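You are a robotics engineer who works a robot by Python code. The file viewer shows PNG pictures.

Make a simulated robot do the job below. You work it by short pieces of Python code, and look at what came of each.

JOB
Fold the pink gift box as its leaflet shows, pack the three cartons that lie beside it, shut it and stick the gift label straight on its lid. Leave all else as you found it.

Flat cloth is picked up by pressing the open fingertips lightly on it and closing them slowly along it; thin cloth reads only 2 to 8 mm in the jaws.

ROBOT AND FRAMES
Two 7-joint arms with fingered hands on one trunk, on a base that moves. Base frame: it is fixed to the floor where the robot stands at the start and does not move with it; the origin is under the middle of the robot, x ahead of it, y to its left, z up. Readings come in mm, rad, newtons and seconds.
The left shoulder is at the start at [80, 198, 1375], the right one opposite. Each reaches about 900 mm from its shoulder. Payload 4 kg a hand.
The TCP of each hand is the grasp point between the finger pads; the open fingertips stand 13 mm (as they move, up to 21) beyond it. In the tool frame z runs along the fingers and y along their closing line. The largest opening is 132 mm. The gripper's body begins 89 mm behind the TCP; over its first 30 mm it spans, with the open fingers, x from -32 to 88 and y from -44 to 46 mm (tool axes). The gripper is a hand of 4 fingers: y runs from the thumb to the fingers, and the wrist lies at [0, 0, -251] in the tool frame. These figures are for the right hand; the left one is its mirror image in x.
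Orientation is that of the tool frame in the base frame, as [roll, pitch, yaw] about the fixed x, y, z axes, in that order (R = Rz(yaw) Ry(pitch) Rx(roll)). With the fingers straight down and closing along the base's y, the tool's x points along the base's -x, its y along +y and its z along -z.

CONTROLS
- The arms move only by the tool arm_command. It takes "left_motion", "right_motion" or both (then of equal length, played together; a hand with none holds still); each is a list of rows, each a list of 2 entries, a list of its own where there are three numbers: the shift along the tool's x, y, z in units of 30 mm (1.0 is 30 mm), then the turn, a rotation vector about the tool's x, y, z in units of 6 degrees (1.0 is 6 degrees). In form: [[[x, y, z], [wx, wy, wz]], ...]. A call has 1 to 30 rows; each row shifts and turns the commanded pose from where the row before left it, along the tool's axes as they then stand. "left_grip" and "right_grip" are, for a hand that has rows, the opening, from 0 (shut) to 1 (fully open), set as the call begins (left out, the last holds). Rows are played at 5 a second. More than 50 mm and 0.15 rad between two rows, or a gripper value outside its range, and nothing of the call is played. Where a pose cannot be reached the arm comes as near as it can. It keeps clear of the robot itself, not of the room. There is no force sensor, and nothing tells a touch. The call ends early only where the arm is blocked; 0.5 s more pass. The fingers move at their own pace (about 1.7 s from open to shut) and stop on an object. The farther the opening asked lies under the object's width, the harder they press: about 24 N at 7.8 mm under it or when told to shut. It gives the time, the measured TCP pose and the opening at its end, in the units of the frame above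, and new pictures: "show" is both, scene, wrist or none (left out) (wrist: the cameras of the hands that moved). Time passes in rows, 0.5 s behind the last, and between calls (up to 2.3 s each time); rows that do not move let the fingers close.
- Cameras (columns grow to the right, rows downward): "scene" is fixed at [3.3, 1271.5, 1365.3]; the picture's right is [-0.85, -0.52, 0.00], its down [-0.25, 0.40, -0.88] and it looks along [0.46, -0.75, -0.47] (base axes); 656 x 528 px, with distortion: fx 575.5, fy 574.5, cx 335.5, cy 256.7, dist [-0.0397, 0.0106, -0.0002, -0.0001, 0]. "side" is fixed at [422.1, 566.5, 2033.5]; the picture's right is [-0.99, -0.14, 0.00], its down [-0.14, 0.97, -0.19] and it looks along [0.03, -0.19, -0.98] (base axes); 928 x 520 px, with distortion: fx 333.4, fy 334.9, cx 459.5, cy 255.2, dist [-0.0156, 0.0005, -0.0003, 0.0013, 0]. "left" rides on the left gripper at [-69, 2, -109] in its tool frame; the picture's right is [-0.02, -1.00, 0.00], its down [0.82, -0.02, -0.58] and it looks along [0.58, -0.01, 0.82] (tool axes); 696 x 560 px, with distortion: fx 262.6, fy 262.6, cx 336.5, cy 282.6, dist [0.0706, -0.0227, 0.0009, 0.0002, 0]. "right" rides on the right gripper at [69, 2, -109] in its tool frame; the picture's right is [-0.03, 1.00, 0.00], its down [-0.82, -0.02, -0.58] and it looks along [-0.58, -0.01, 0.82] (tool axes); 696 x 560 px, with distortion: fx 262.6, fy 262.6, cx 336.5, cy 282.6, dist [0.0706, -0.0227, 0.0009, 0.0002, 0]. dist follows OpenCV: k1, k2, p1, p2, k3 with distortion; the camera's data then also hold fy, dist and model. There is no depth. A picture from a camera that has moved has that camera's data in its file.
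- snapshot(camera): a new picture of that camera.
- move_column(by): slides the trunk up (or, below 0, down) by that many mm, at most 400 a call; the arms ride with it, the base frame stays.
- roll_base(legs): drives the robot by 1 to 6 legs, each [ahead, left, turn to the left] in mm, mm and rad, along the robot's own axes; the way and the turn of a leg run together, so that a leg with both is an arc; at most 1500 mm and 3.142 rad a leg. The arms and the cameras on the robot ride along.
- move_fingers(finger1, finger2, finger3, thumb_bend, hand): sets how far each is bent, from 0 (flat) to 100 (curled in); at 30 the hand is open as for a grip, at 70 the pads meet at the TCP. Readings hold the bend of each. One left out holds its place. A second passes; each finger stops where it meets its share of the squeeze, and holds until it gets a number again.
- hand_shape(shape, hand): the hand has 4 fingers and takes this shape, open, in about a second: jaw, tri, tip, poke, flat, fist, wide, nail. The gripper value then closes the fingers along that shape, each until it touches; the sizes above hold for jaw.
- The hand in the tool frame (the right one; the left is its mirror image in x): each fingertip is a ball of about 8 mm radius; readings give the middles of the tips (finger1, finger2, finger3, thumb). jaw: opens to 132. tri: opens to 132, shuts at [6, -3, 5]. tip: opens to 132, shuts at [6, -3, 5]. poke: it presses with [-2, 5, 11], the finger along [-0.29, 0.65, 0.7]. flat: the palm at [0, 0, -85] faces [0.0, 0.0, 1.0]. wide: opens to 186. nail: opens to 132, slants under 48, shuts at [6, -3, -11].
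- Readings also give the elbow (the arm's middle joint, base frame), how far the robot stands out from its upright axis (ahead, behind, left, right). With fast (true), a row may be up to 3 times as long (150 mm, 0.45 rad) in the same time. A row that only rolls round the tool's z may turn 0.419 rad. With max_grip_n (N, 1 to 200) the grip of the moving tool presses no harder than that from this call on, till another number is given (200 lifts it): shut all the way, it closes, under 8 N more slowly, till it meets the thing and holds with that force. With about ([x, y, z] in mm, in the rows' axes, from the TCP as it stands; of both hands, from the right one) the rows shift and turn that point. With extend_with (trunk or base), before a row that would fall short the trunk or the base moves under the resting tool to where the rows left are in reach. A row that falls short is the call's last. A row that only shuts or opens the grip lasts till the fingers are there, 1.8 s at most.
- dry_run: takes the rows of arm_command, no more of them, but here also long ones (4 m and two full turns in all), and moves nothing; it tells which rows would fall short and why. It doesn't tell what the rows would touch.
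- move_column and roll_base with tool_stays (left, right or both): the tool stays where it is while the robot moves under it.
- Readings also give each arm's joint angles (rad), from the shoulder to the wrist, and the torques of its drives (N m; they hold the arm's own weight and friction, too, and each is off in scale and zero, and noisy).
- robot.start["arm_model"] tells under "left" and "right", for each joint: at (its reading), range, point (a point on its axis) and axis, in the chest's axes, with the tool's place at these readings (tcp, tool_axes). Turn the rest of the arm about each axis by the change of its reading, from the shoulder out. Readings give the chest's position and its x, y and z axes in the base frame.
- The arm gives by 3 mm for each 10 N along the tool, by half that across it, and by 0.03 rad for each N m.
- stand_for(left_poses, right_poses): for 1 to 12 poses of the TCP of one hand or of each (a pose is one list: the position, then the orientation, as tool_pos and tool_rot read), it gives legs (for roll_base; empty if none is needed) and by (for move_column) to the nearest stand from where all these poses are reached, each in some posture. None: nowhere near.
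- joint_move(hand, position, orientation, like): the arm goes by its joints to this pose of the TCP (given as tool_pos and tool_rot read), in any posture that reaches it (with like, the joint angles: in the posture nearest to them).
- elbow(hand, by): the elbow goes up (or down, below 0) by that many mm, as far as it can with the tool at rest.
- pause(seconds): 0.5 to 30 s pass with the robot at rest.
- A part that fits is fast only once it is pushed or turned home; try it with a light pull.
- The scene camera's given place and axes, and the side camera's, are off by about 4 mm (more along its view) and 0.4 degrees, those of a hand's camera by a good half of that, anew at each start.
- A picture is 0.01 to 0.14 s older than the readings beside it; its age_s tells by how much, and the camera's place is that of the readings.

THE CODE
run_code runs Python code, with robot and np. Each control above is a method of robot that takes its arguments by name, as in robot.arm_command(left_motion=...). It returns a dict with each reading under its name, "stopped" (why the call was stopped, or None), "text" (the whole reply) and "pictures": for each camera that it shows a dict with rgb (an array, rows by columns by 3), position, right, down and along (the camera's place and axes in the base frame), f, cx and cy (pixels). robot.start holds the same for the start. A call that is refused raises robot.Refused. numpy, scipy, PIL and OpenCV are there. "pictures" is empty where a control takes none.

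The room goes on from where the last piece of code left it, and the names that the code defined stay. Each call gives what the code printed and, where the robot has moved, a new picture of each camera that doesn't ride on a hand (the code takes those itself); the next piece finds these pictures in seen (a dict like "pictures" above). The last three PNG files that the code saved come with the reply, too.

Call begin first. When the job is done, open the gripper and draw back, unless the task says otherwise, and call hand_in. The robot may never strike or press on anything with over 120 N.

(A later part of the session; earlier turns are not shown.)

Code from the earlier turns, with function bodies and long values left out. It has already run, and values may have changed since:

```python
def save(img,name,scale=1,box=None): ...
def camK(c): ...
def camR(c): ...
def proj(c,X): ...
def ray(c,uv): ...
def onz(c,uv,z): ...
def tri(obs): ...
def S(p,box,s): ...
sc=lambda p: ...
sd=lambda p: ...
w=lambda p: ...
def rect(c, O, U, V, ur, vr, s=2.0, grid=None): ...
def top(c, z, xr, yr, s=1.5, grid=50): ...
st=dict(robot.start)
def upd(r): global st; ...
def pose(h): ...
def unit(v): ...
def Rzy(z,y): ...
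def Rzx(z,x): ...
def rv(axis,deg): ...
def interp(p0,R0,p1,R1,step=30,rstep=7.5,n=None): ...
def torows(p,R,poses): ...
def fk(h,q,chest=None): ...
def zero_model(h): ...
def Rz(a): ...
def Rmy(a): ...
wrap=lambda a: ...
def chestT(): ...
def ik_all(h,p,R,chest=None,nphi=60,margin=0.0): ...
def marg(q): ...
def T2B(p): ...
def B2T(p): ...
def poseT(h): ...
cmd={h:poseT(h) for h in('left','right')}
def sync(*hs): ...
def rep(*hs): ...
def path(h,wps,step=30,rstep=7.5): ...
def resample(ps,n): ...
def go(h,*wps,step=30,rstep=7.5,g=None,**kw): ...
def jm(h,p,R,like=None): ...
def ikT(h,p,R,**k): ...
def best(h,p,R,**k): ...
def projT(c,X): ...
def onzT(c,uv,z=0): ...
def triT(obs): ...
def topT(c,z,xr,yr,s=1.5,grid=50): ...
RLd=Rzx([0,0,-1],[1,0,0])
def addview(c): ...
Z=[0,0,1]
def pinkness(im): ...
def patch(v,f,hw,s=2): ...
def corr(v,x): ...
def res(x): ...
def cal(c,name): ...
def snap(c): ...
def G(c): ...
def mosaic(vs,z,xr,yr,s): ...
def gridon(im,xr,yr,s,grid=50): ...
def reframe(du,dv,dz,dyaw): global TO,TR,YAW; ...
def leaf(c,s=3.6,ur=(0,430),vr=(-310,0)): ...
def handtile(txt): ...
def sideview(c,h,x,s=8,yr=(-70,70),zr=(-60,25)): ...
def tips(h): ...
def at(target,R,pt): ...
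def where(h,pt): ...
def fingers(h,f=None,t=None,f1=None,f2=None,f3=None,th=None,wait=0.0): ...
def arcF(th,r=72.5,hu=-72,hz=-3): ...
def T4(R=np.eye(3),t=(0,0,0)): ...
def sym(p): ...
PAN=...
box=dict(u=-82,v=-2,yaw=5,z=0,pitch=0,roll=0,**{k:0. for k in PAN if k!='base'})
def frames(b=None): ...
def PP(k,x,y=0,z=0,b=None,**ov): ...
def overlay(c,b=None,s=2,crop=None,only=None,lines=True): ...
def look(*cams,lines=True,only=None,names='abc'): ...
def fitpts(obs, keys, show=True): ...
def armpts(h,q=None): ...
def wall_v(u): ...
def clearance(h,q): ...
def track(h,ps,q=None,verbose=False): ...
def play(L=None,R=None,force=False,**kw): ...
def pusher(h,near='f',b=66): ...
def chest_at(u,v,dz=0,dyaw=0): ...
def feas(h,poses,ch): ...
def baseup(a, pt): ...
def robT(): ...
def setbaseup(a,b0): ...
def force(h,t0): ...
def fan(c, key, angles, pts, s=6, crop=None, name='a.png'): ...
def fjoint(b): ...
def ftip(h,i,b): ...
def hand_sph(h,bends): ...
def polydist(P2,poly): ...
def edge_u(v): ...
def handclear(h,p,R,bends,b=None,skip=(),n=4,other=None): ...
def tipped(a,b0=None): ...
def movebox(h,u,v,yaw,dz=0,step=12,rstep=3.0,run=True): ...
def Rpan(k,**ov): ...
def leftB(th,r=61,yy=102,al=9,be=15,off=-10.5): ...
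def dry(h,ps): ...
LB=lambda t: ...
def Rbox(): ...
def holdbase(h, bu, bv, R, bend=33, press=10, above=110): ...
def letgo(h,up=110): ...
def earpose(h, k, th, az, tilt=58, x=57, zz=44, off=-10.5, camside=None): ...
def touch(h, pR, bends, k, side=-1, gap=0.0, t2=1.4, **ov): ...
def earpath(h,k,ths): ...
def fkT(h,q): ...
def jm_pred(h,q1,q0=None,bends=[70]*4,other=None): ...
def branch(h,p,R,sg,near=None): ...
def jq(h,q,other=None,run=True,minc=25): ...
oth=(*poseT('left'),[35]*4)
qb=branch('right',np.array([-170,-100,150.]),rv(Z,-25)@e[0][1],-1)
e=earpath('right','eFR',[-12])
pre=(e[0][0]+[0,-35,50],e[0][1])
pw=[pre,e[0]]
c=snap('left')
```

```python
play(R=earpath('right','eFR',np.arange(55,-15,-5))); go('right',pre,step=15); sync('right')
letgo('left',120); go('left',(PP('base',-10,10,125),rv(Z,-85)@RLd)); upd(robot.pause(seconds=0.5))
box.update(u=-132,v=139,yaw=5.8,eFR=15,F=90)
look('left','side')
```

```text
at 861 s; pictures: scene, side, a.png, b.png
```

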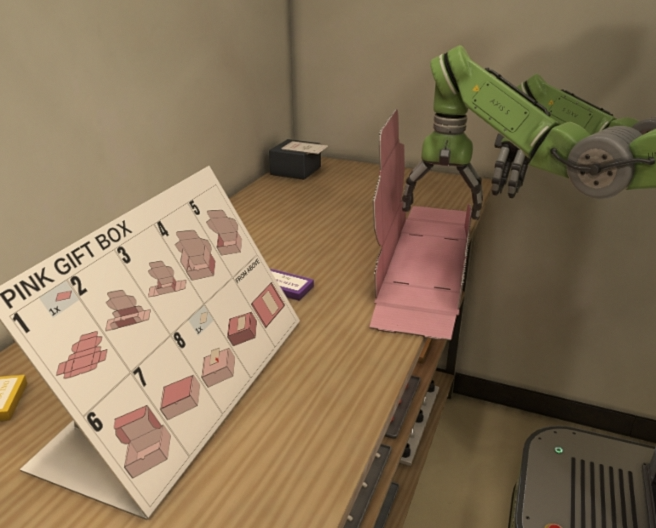

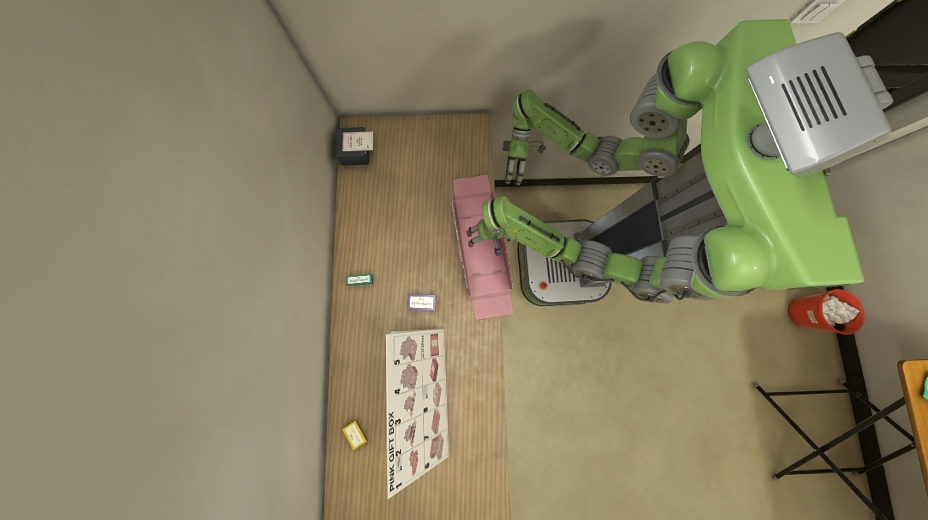

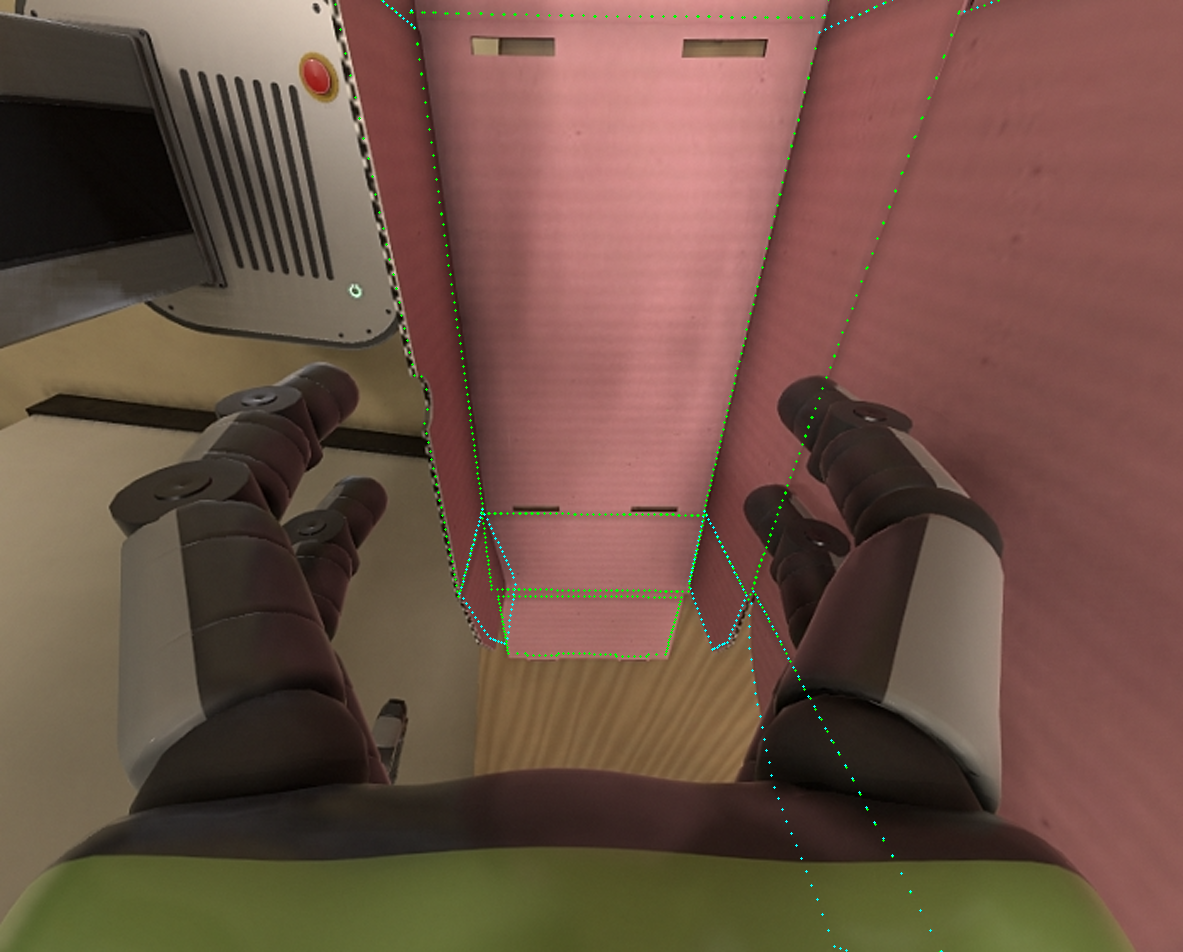

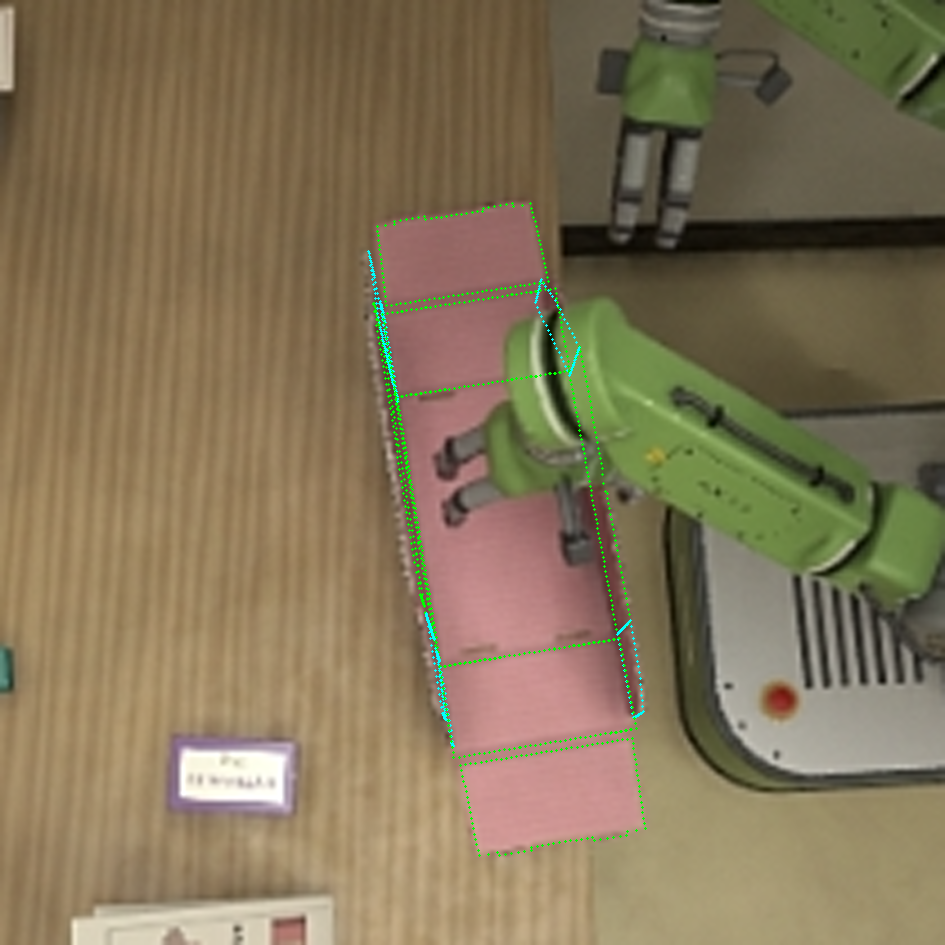

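```python
print(box)
print(PAN)
rep('left','right')
look('scene','side','left')
```

```text
{'u': -132, 'v': 139, 'yaw': 5.8, 'z': 0, 'pitch': 0, 'roll': 0, 'F': 90, 'B': 86.5, 'eFL': 0.0, 'eFR': 15, 'eBL': 0.0, 'eBR': 0.0, 'lid': 0, 'tuck': 0.0, 'dL': 0.0, 'dR': 0.0, 'oL': 0.0, 'sL': 0.0, 'iL': 0.0, 'oR': 0.0, 'sR': 0.0, 'iR': 0.0}
{'base': (None, (0, 0), 0, [(74.3, 116.5), (-74.3, 116.5), (-74.3, -116.5), (74.3, -116.5)]), 'F': ('base', (-74.3, 0), 180, [(0, 112.5), (75, 112.5), (75, 10), (68, 7), (65, 0), (68, -7), (75, -10), (75, -112.5), (0, -112.5)]), 'B': ('base', (74.3, 0), 0, [(0, 112.5), (75, 112.5), (75, -112.5), (0, -112.5)]), 'eFL': ('F', (0, -112.5), -90, [(0, 0.5), (66, 1.5), (70, 5), (70, 56), (45, 69), (0, 72.5)]), 'eFR': ('F', (0, 112.5), 90, [(0, -0.5), (66, -1.5), (70, -5), (70, -56), (45, -69), (0, -72.5)]), 'eBL': ('B', (0, 112.5), 90, [(0, -0.5), (66, -1.5), (70, -5), (70, -56), (45, -69), (0, -72.5)]), 'eBR': ('B', (0, -112.5), -90, [(0, 0.5), (66, 1.5), (70, 5), (70, 56), (45, 69), (0, 72.5)]), 'lid': ('B', (75, 0), 0, [(0, 104), (145, 104), (145, -104), (0, -104)]), 'tuck': ('lid', (145, 0), 0, [(0, 100), (52, 100), (64, 95), (70, 82), (70, -82), (64, -95), (52, -100), (0, -100)]), 'dL': ('lid', (0, 104), 90, [(0, -2), (15, -5), (30, -14), (45, -30), (67, -63), (67, -115), (0, -137)]), 'dR': ('lid', (0, -104), -90, [(0, 2), (15, 5), (30, 14), (45, 30), (67, 63), (67, 115), (0, 137)]), 'oL': ('base', (0, 116.5), 90, [(0, 75), (75, 75.5), (75, -75.5), (0, -75)]), 'sL': ('oL', (75, 0), 0, [(0, 71), (7, 71), (7, -71), (0, -71)]), 'iL': ('sL', (7, 0), 0, [(0, 71), (73, 68), (73, 53), (75.5, 52), (75.5, 26), (73, 25), (73, -25), (75.5, -26), (75.5, -52), (73, -53), (73, -68), (0, -71)]), 'oR': ('base', (0, -116.5), -90, [(0, 75), (75, 75.5), (75, -75.5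), (0, -75)]), 'sR': ('oR', (75, 0), 0, [(0, 71), (7, 71), (7, -71), (0, -71)]), 'iR': ('sR', (7, 0), 0, [(0, 71), (73, 68), (73, 53), (75.5, 52), (75.5, 26), (73, 25), (73, -25), (75.5, -26), (75.5, -52), (73, -53), (73, -68), (0, -71)])}
left p [-147.2  142.   123.8] err [ 1.1  1.1 -1.2] [ 0.4 -0.2  0.1] q [-0.45 -0.09  1.11  0.97  1.08 -2.63 -1.52] w 117.0 [35.0, 35.0, 35.0, 34.0]
right p [-249.9  -70.7   94.9] err [ 0.5 -2.2 -1. ] [0. 0. 0.] q [ 0.59 -0.59  1.06  1.33  2.   -2.76 -0.51] w 0.0 [71.0, 72.0, 71.0, 70.0]
at 861 s; pictures: a.png, b.png, c.png
```

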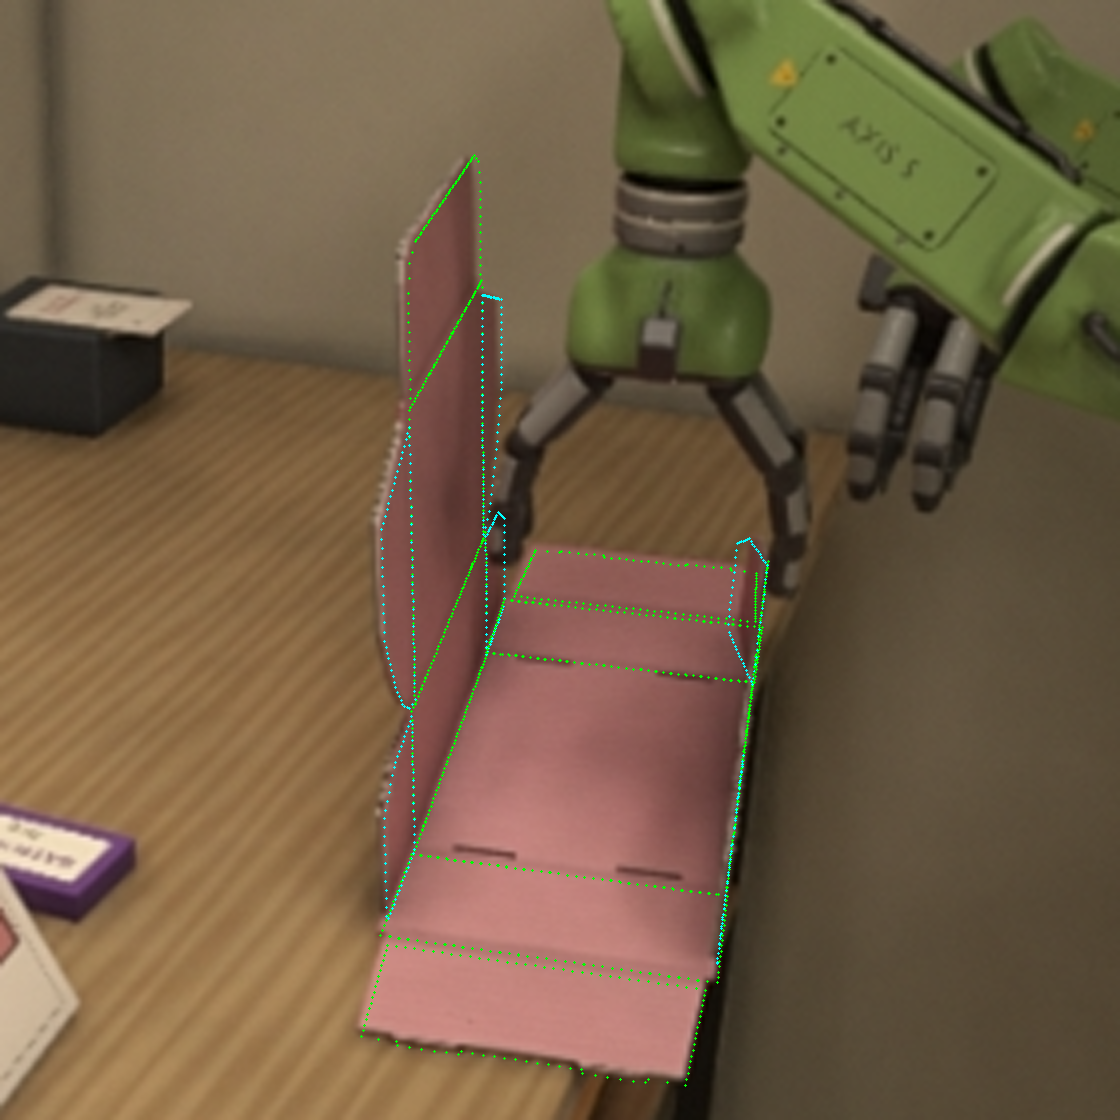

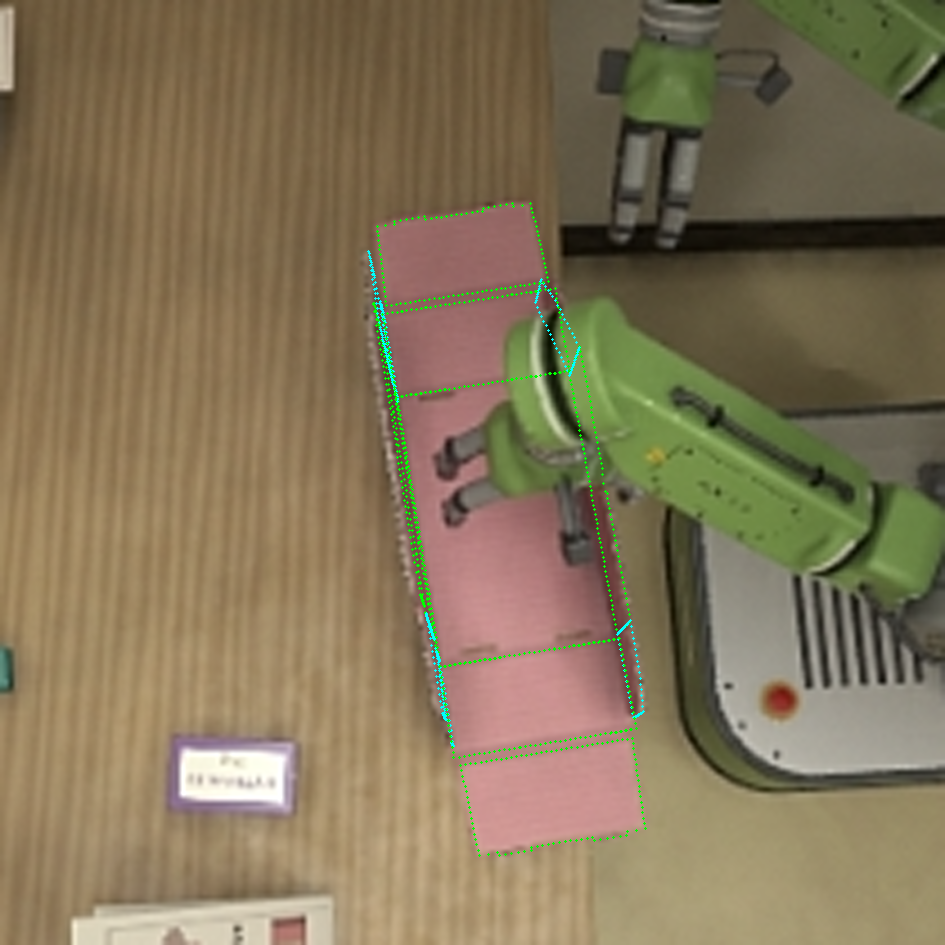

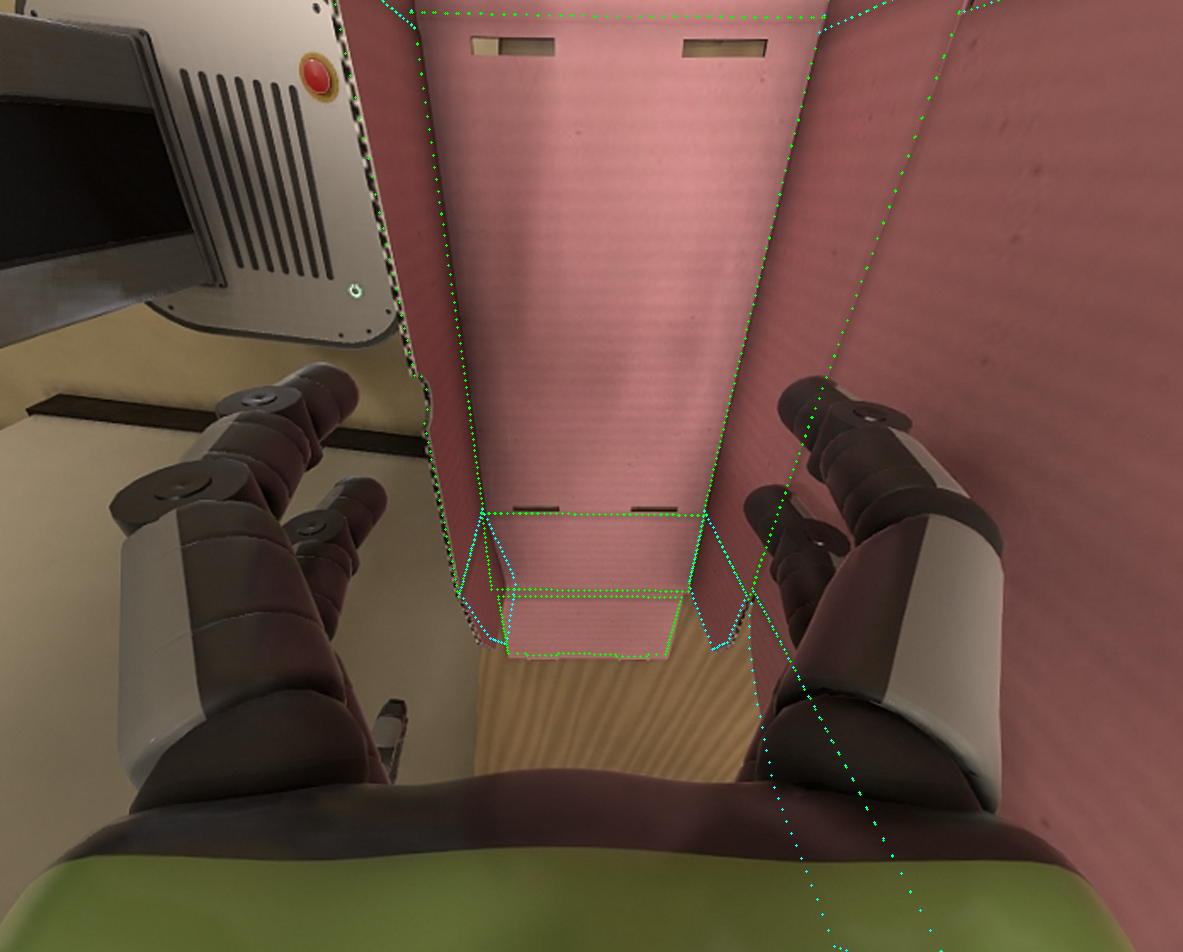

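```python
box['eFR']=10
print(fjoint(42),fjoint(40),fjoint(44))
Rm=Rbox()@rv(Z,-90)@RLd
for b in (40,42,44):
  for bu in (0,-3,-5):
    p=PP('base',bu,10,13.3); print(b,bu,handclear('left',p,Rm,[b]*4,skip=('base','table'),n=3))
def _earpath(h,k,ths,zz=28):
    if k[1]=='F': return [earpose(h,k,t,np.interp(t,[0,40,115],[-10,0,32]),tilt=np.interp(t,[0,115],[45,40]),zz=zz,off=-11) for t in ths]
    return [earpose(h,k,t,np.interp(t,[0,40,115],[0,10,36]),tilt=np.interp(t,[0,40],[47,52]),zz=zz,off=-11) for t in ths]
ths=[0,10,20,30,45,60,75,90,105,115]
pm=PP('base',-4,10,13.3)
for t,pR in zip(ths,earpath('right','eFR',ths)):
    b=dict(box,eFR=t); print(t,pR[0].round(),handclear('right',*pR,[70]*4,b=b,other=(pm,Rm,[42]*4),n=4))
print(cmd['right'][0],cmd['right'][1].round(2))
print(earpath('right','eFR',[0])[0][1].round(2))
```

```text
[[ 60.6 -48.8]
 [ 61.  -14.4]
 [ 54.2   5. ]] [[ 61.  -49. ]
 [ 63.  -15. ]
 [ 57.5   5. ]] [[ 60.2 -48.6]
 [ 59.  -13.8]
 [ 50.9   5. ]]
40 0 [(2, 'F', 'f0l1'), (4, 'B', 'f2l1'), (12, 'lid', 'f2l1')]
40 -3 [(-1, 'F', 'f1l1'), (7, 'B', 'f2l1'), (15, 'lid', 'f2l1')]
40 -5 [(-3, 'F', 'f1l1'), (9, 'B', 'f2l1'), (16, 'lid', 'f2l1')]
42 0 [(4, 'F', 'f0l1'), (6, 'B', 'f2l1'), (13, 'lid', 'f3l1')]
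42 -3 [(1, 'F', 'f0l1'), (9, 'B', 'f2l1'), (15, 'lid', 'f3l1')]
42 -5 [(-1, 'F', 'f0l1'), (11, 'B', 'f2l1'), (17, 'lid', 'f3l1')]
44 0 [(5, 'F', 'f0l1'), (8, 'B', 'f2l1'), (13, 'lid', 'f2l1')]
44 -3 [(2, 'F', 'f1l1'), (11, 'B', 'f2l1'), (16, 'lid', 'f2l1')]
44 -5 [(0, 'F', 'f1l1'), (13, 'B', 'f2l1'), (17, 'lid', 'f2l1')]
0 [-219.  -41.   32.] [(-1, 'eFR', 'f1l1'), (17, 'oR', 'f2l2'), (17, 'table', 'f2l2'), (20, 'iR', 'f2l2')]
10 [-209.  -42.   32.] [(-1, 'eFR', 'f1l1'), (13, 'oR', 'f2l2'), (14, 'iR', 'f2l2'), (14, 'sR', 'f2l2')]
20 [-200.  -41.   32.] [(-1, 'eFR', 'f1l1'), (13, 'iR', 'f2l2'), (13, 'oR', 'f2l2'), (13, 'sR', 'f2l2')]
30 [-190.  -39.   32.] [(-1, 'eFR', 'f1l2'), (13, 'iR', 'f2l2'), (13, 'oR', 'f2l2'), (13, 'sR', 'f2l2')]
45 [-177.  -34.   32.] [(-1, 'eFR', 'f1l2'), (13, 'oR', 'f2l2'), (13, 'sR', 'f2l2'), (15, 'iR', 'f2l2')]
60 [-166.  -26.   32.] [(-1, 'eFR', 'f1l2'), (14, 'oR', 'f2l2'), (14, 'sR', 'f3l2'), (15, 'iR', 'f3l1')]
75 [-157.  -16.   32.] [(-1, 'eFR', 'f1l2'), (14, 'oR', 'f2l2'), (16, 'sR', 'f3l1'), (16, 'table', 'f2l2')]
90 [-151.   -4.   32.] [(-1, 'eFR', 'f1l2'), (14, 'oR', 'f3l2'), (16, 'table', 'f2l2'), (20, 'sR', 'f3l1')]
105 [-148.   10.   32.] [(-1, 'eFR', 'f1l2'), (14, 'oR', 'f2l2'), (15, 'base', 'tip2'), (16, 'table', 'f2l2')]
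115 [-148.   19.   32.] [(-1, 'eFR', 'f1l2'), (15, 'base', 'f2l2'), (15, 'oR', 'f3l2'), (16, 'F', 'f0l2')]
[-250.42  -68.49   95.9 ] [[-0.99  0.12  0.12]
 [ 0.16  0.7   0.7 ]
 [-0.    0.71 -0.71]]
[[-1.    0.05  0.05]
 [ 0.07  0.71  0.71]
 [-0.    0.71 -0.71]]
at 861 s; pictures: none, as the robot has not moved
```

```python
def mandrel(h,bv,R,bend=38,bu=0,press=10):
    p=PP('base',bu,bv,0); fingers(h,48,48,wait=0.5); sync(h)
    go(h,(p+[0,0,105],R),step=20); go(h,(p+[0,0,18],R),step=15); fingers(h,bend,bend,wait=0.5)
    go(h,(p+[0,0,13.5-press],R),step=3); rep(h)
mandrel('left',10,Rm)
look('scene','left')
```

```text
left p [-132.5  147.5   14.2] err [ 0.5 -1.4 10.7] [-0.3  0.1 -0.1] q [-0.41  0.05  0.68  1.04  0.79 -2.22 -1.84] w 107.2 [37.0, 38.0, 38.0, 38.0]
at 868 s; pictures: scene, side, a.png, b.png
```

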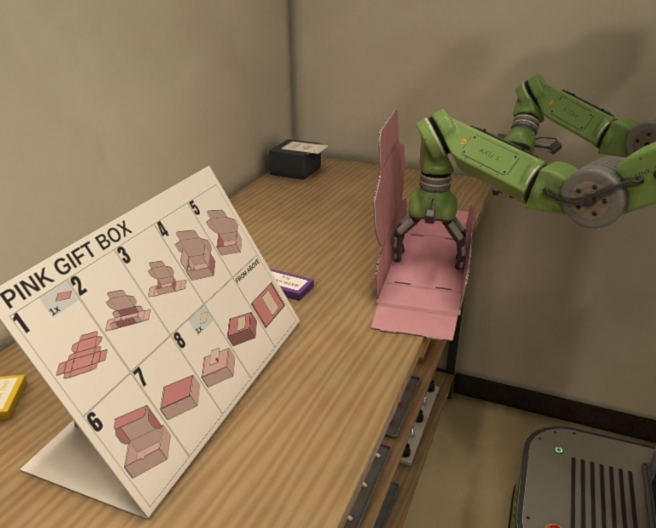

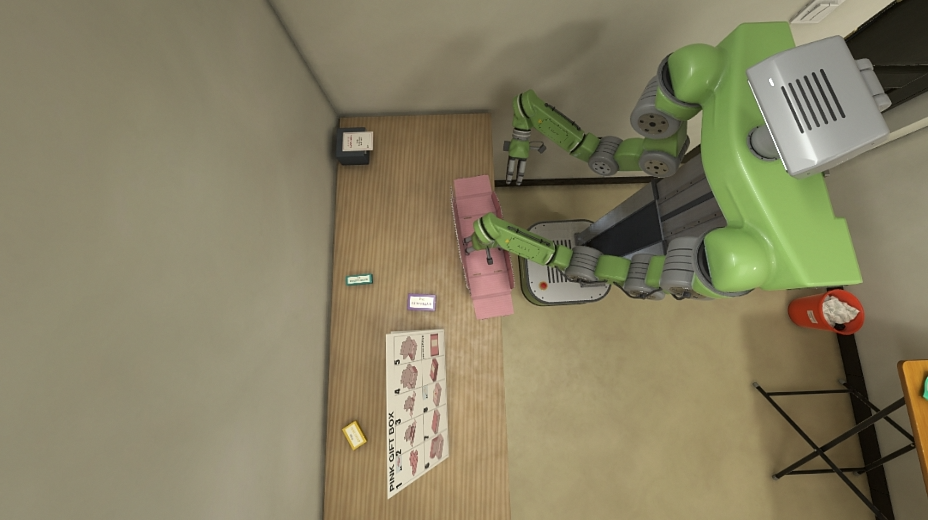

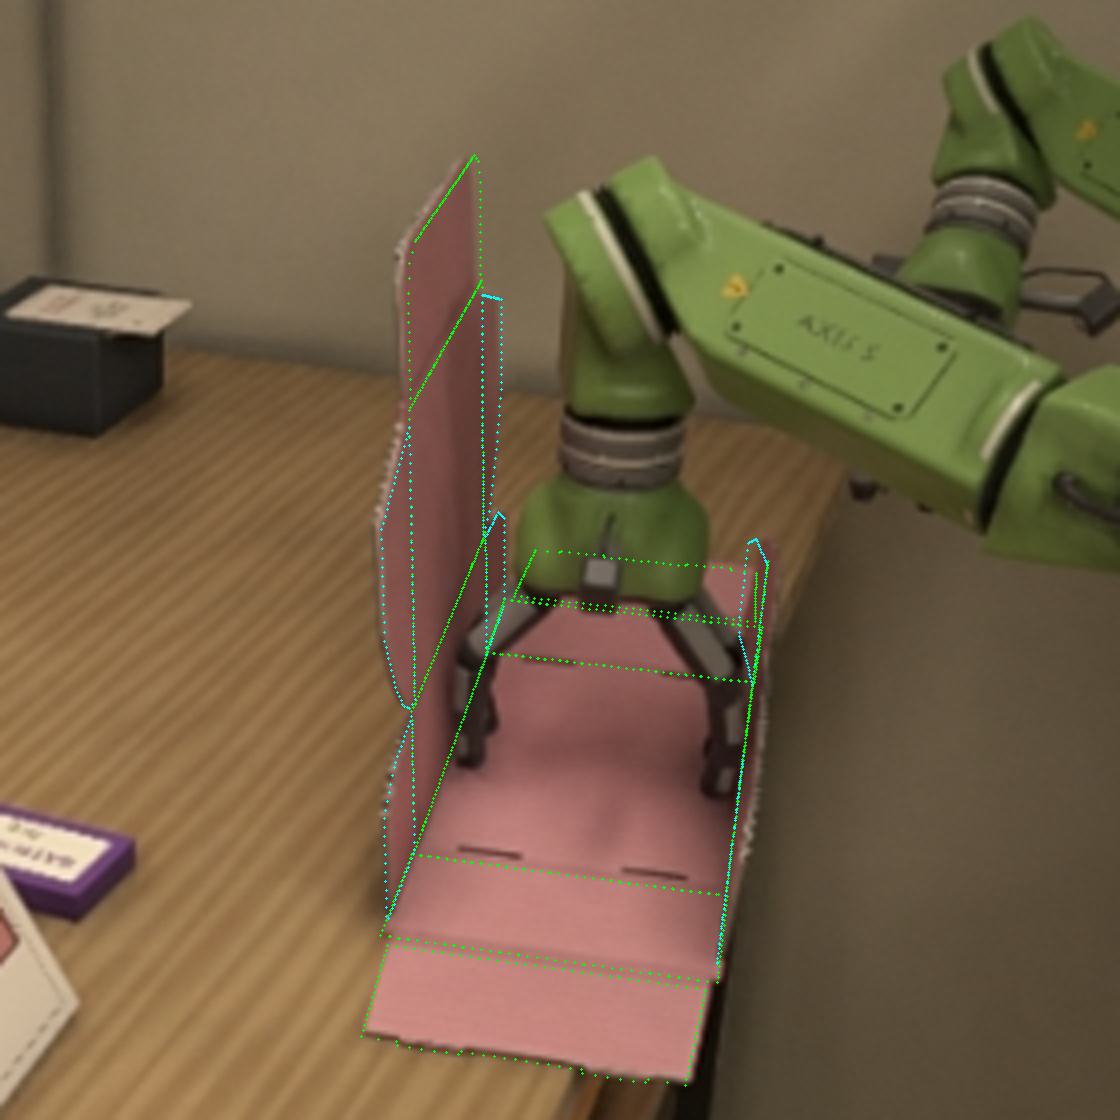

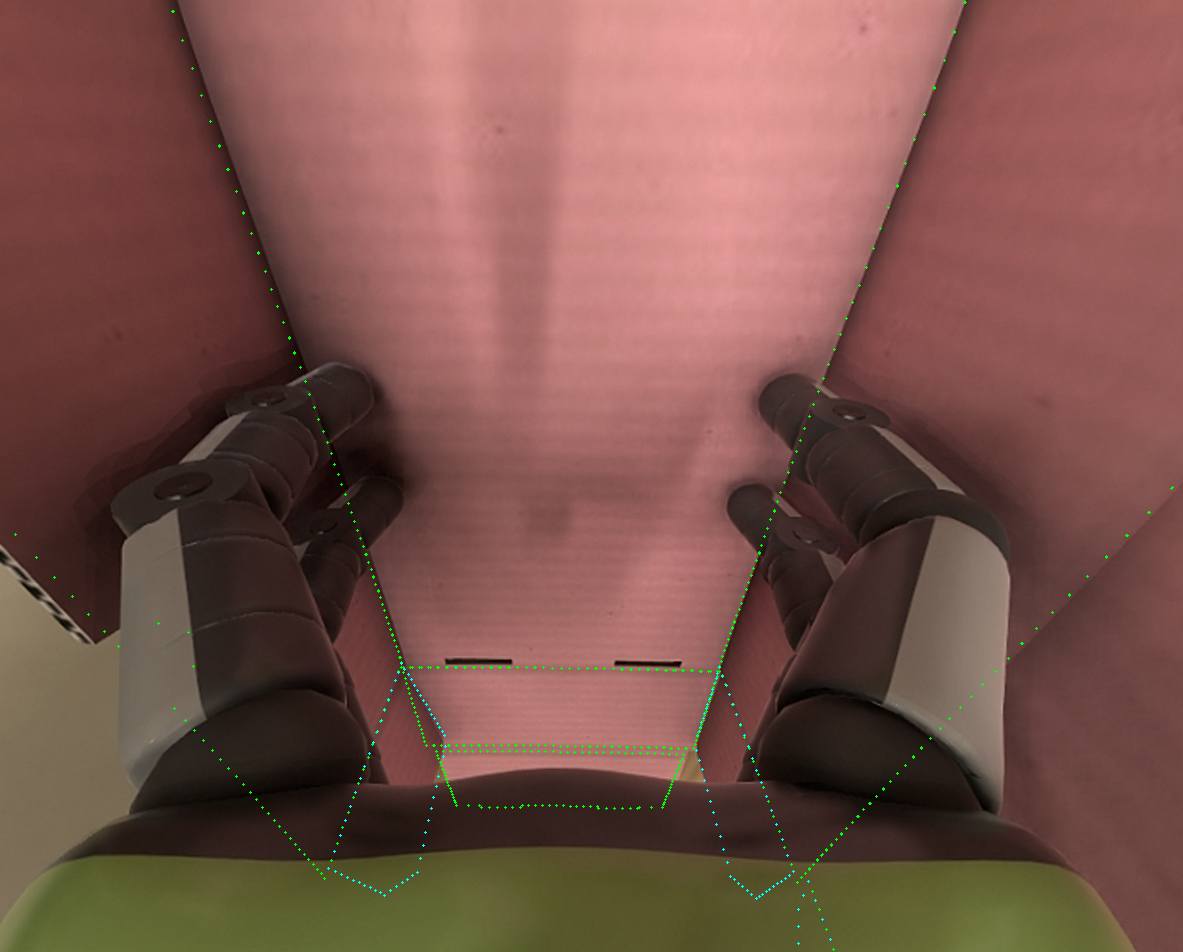

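```python
box['F']=87
def _earpath(h,k,ths,zz=28,roll=9):
    out=[]
    for t in ths:
        if k[1]=='F': p,R=earpose(h,k,t,np.interp(t,[0,40,115],[-10,0,32]),tilt=np.interp(t,[0,115],[45,40]),zz=zz,off=-11)
        else: p,R=earpose(h,k,t,np.interp(t,[0,40,115],[0,10,36]),tilt=np.interp(t,[0,40],[47,52]),zz=zz,off=-11)
        n=Rpan(k,**{k:min(t,60)})[:,2]; low=-np.sign(R[2,1])
        r=np.interp(t,[0,45,80],[roll,roll,0])
        sg=max((1,-1),key=lambda s:(R@rv(Z,s*5)@np.array([0,low,0.]))@n)
        out.append((p,R@rv(Z,sg*r)))
    return out
ths=[0,10,20,30,45,60,75,90,105,115]
for t,pR in zip(ths,earpath('right','eFR',ths)):
    b=dict(box,eFR=t); print(t,pR[0].round(),handclear('right',*pR,[70]*4,b=b,other=(*poseT('left'),[38]*4),n=3))
P=earpath('right','eFR',list(range(0,46,5)))
p0,R0=P[0]
go('right',(p0+Rbox()@np.array([-14,0,0]),R0),step=15); rep('right')
play(R=P); rep()
box['eFR']=45
look('scene','side','right')
```

```text
0 [-218.  -40.   31.] [(-1, 'eFR', 'f1l2'), (17, 'oR', 'f2l2'), (17, 'table', 'f2l2')]
10 [-209.  -41.   31.] [(-1, 'eFR', 'f1l2'), (15, 'iR', 'f2l2'), (15, 'oR', 'f2l2')]
20 [-200.  -41.   32.] [(-1, 'eFR', 'f1l2'), (15, 'sR', 'f2l2'), (16, 'iR', 'f2l2')]
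30 [-191.  -39.   32.] [(-1, 'eFR', 'f1l2'), (16, 'oR', 'f2l2'), (16, 'sR', 'f2l2')]
45 [-179.  -34.   33.] [(-1, 'eFR', 'f1l2'), (13, 'oR', 'f3l2'), (14, 'iR', 'f3l2')]
60 [-167.  -27.   34.] [(-1, 'eFR', 'f1l2'), (15, 'oR', 'f3l2'), (15, 'sR', 'f3l2')]
75 [-158.  -17.   34.] [(-1, 'eFR', 'f1l2'), (16, 'oR', 'f3l2'), (18, 'sR', 'f3l1')]
90 [-152.   -4.   35.] [(-1, 'eFR', 'f1l2'), (17, 'oR', 'f3l2'), (19, 'table', 'f3l2')]
105 [-149.   10.   35.] [(-1, 'eFR', 'f1l2'), (17, 'oR', 'f2l2'), (18, 'base', 'tip2')]
115 [-150.   19.   35.] [(-1, 'eFR', 'f1l2'), (17, 'F', 'f0l2'), (18, 'base', 'f2l2')]
right p [-232.6  -45.1   28.7] err [-0.5 -3.2 -2.3] [-0.   0.1  0.1] q [ 0.48 -0.36  0.71  1.35  1.79 -2.55 -0.91] w 0.0 [71.0, 72.0, 71.0, 70.0]
left p [-131.1  147.6   13.3] err [ 1.9 -1.4  9.8] [-0.3  0.1 -0.1] q [-0.41  0.05  0.68  1.04  0.79 -2.22 -1.85] w 106.9 [38.0, 38.0, 38.0, 38.0]
right p [-178.   -37.6   32.2] err [ 0.5 -3.7 -1. ] [0.1 0.1 0.3] q [ 0.35 -0.08  0.67  1.09  1.79 -2.61 -0.95] w 0.0 [71.0, 72.0, 71.0, 70.0]
at 873 s; pictures: scene, side, a.png, b.png, c.png
```

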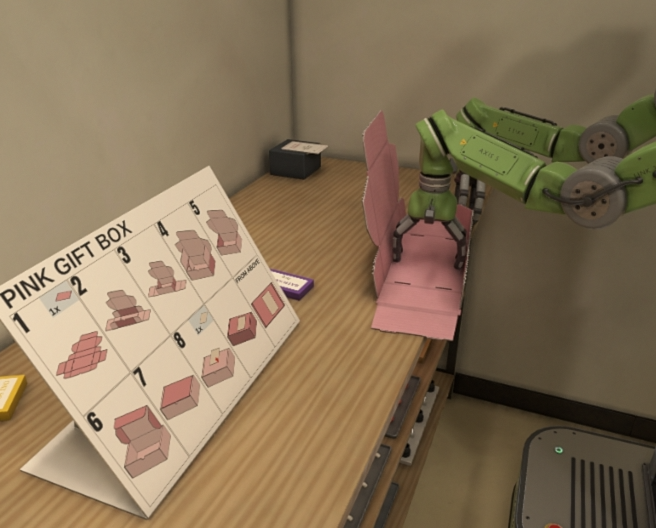

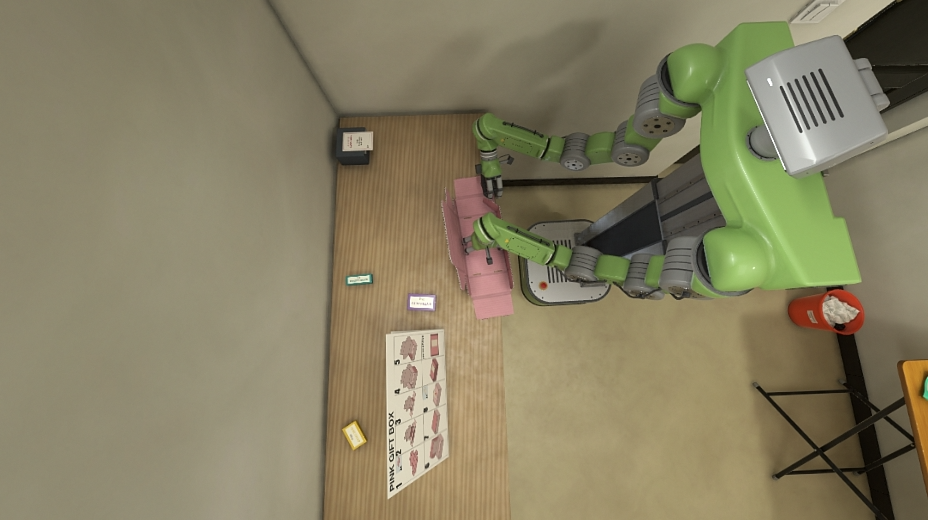

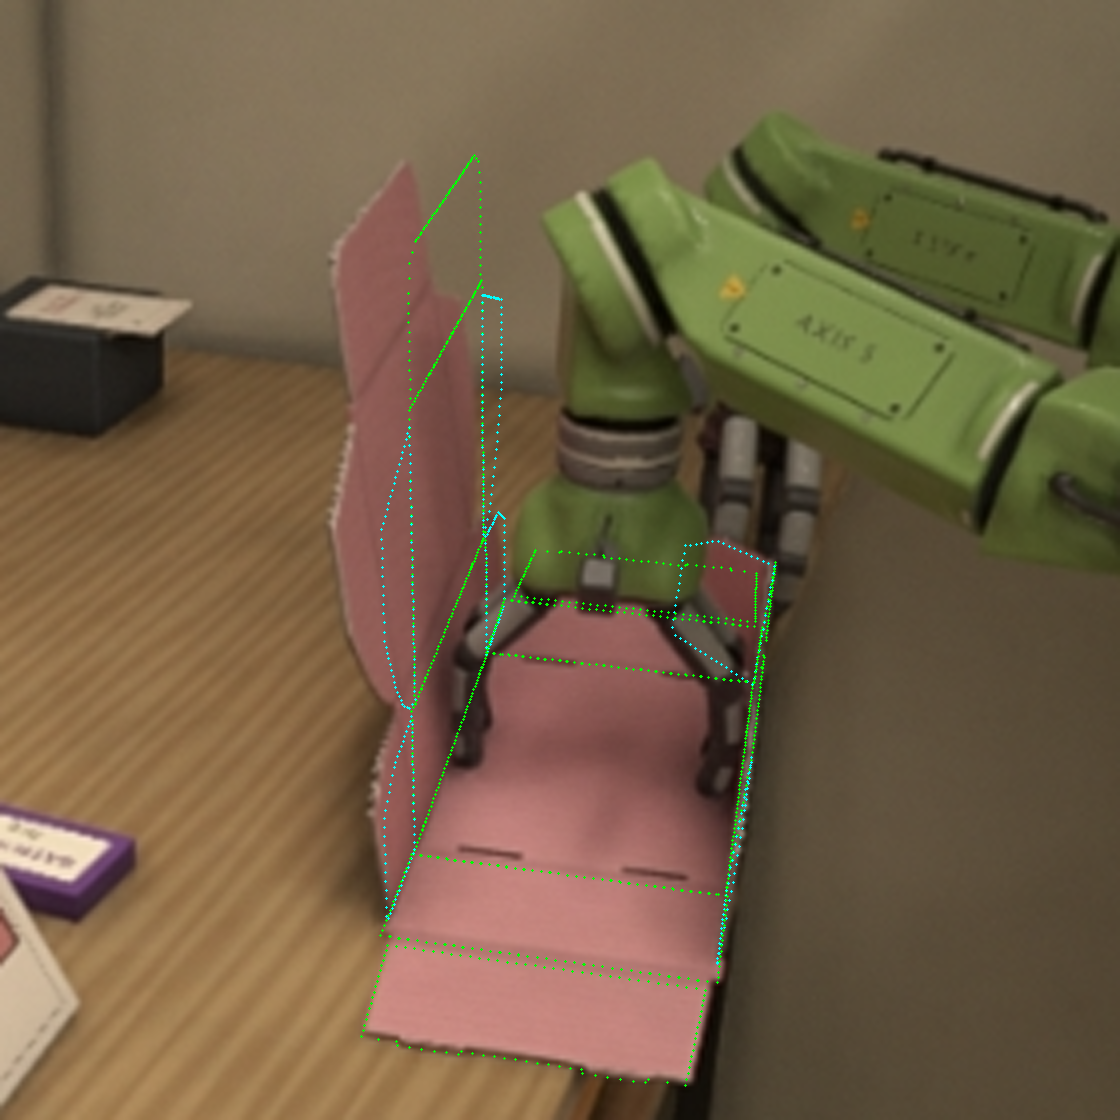

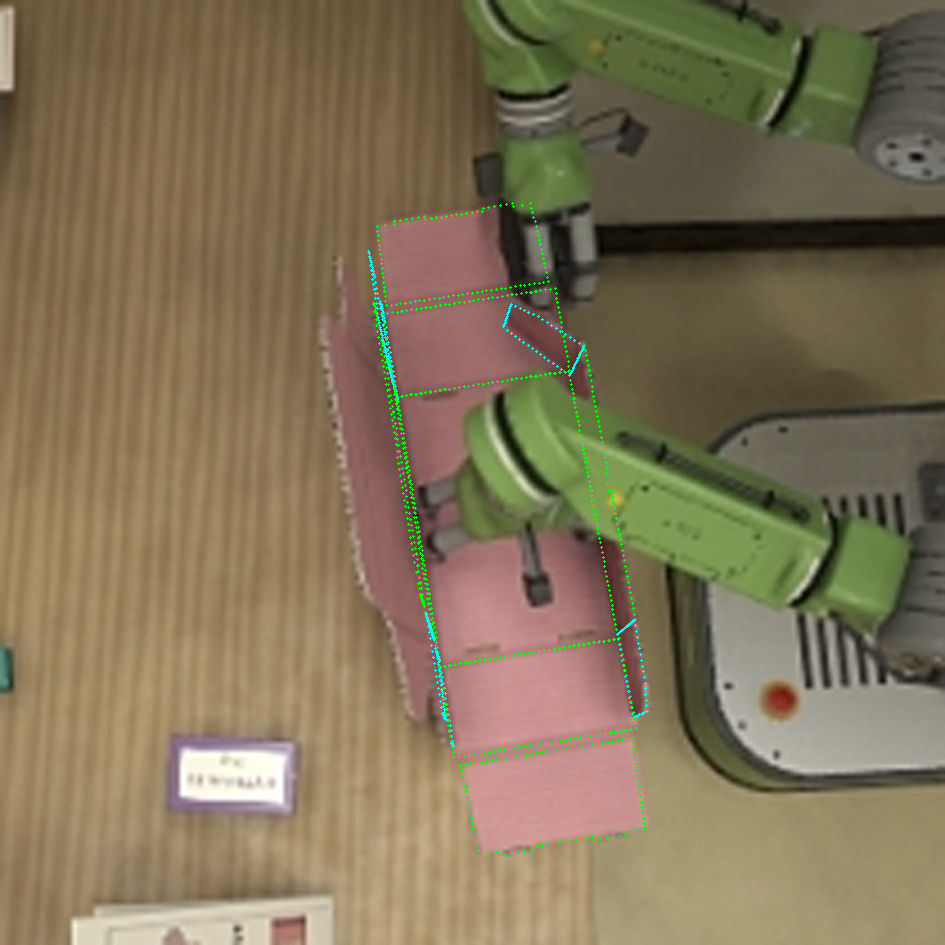

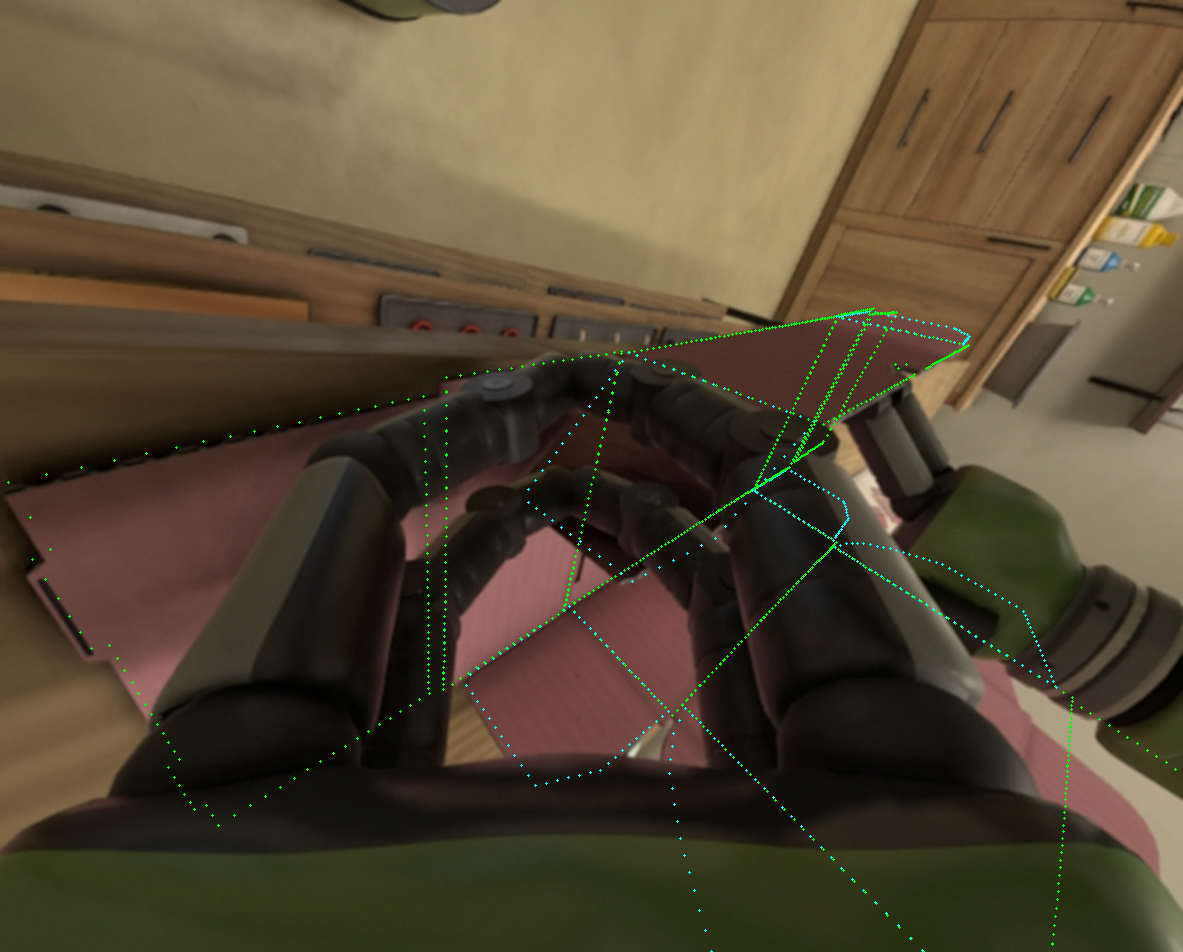

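```python
fingers('left',None,43,wait=0.5)
box['F']=88.5
P=earpath('right','eFR',list(range(50,116,5)))
P=[(p+[0,3,1],R) for p,R in P]
play(R=P); rep()
box['eFR']=115
look('scene','side','left')
```

```text
left p [-128.8  147.5   13.5] err [ 4.2 -1.4 10. ] [-0.4  0.5 -0.3] q [-0.41  0.08  0.61  1.07  0.8  -2.21 -1.85] w 89.7 [38.0, 38.0, 41.0, 46.0]
right p [-148.4   19.1   33.5] err [ 0.5 -2.8 -0.9] [-0.2  0.2 -0. ] q [ 0.09  0.25  0.63  0.65  1.65 -2.65 -1.1 ] w 0.0 [71.0, 72.0, 71.0, 70.0]
at 878 s; pictures: scene, side, a.png, b.png, c.png
```

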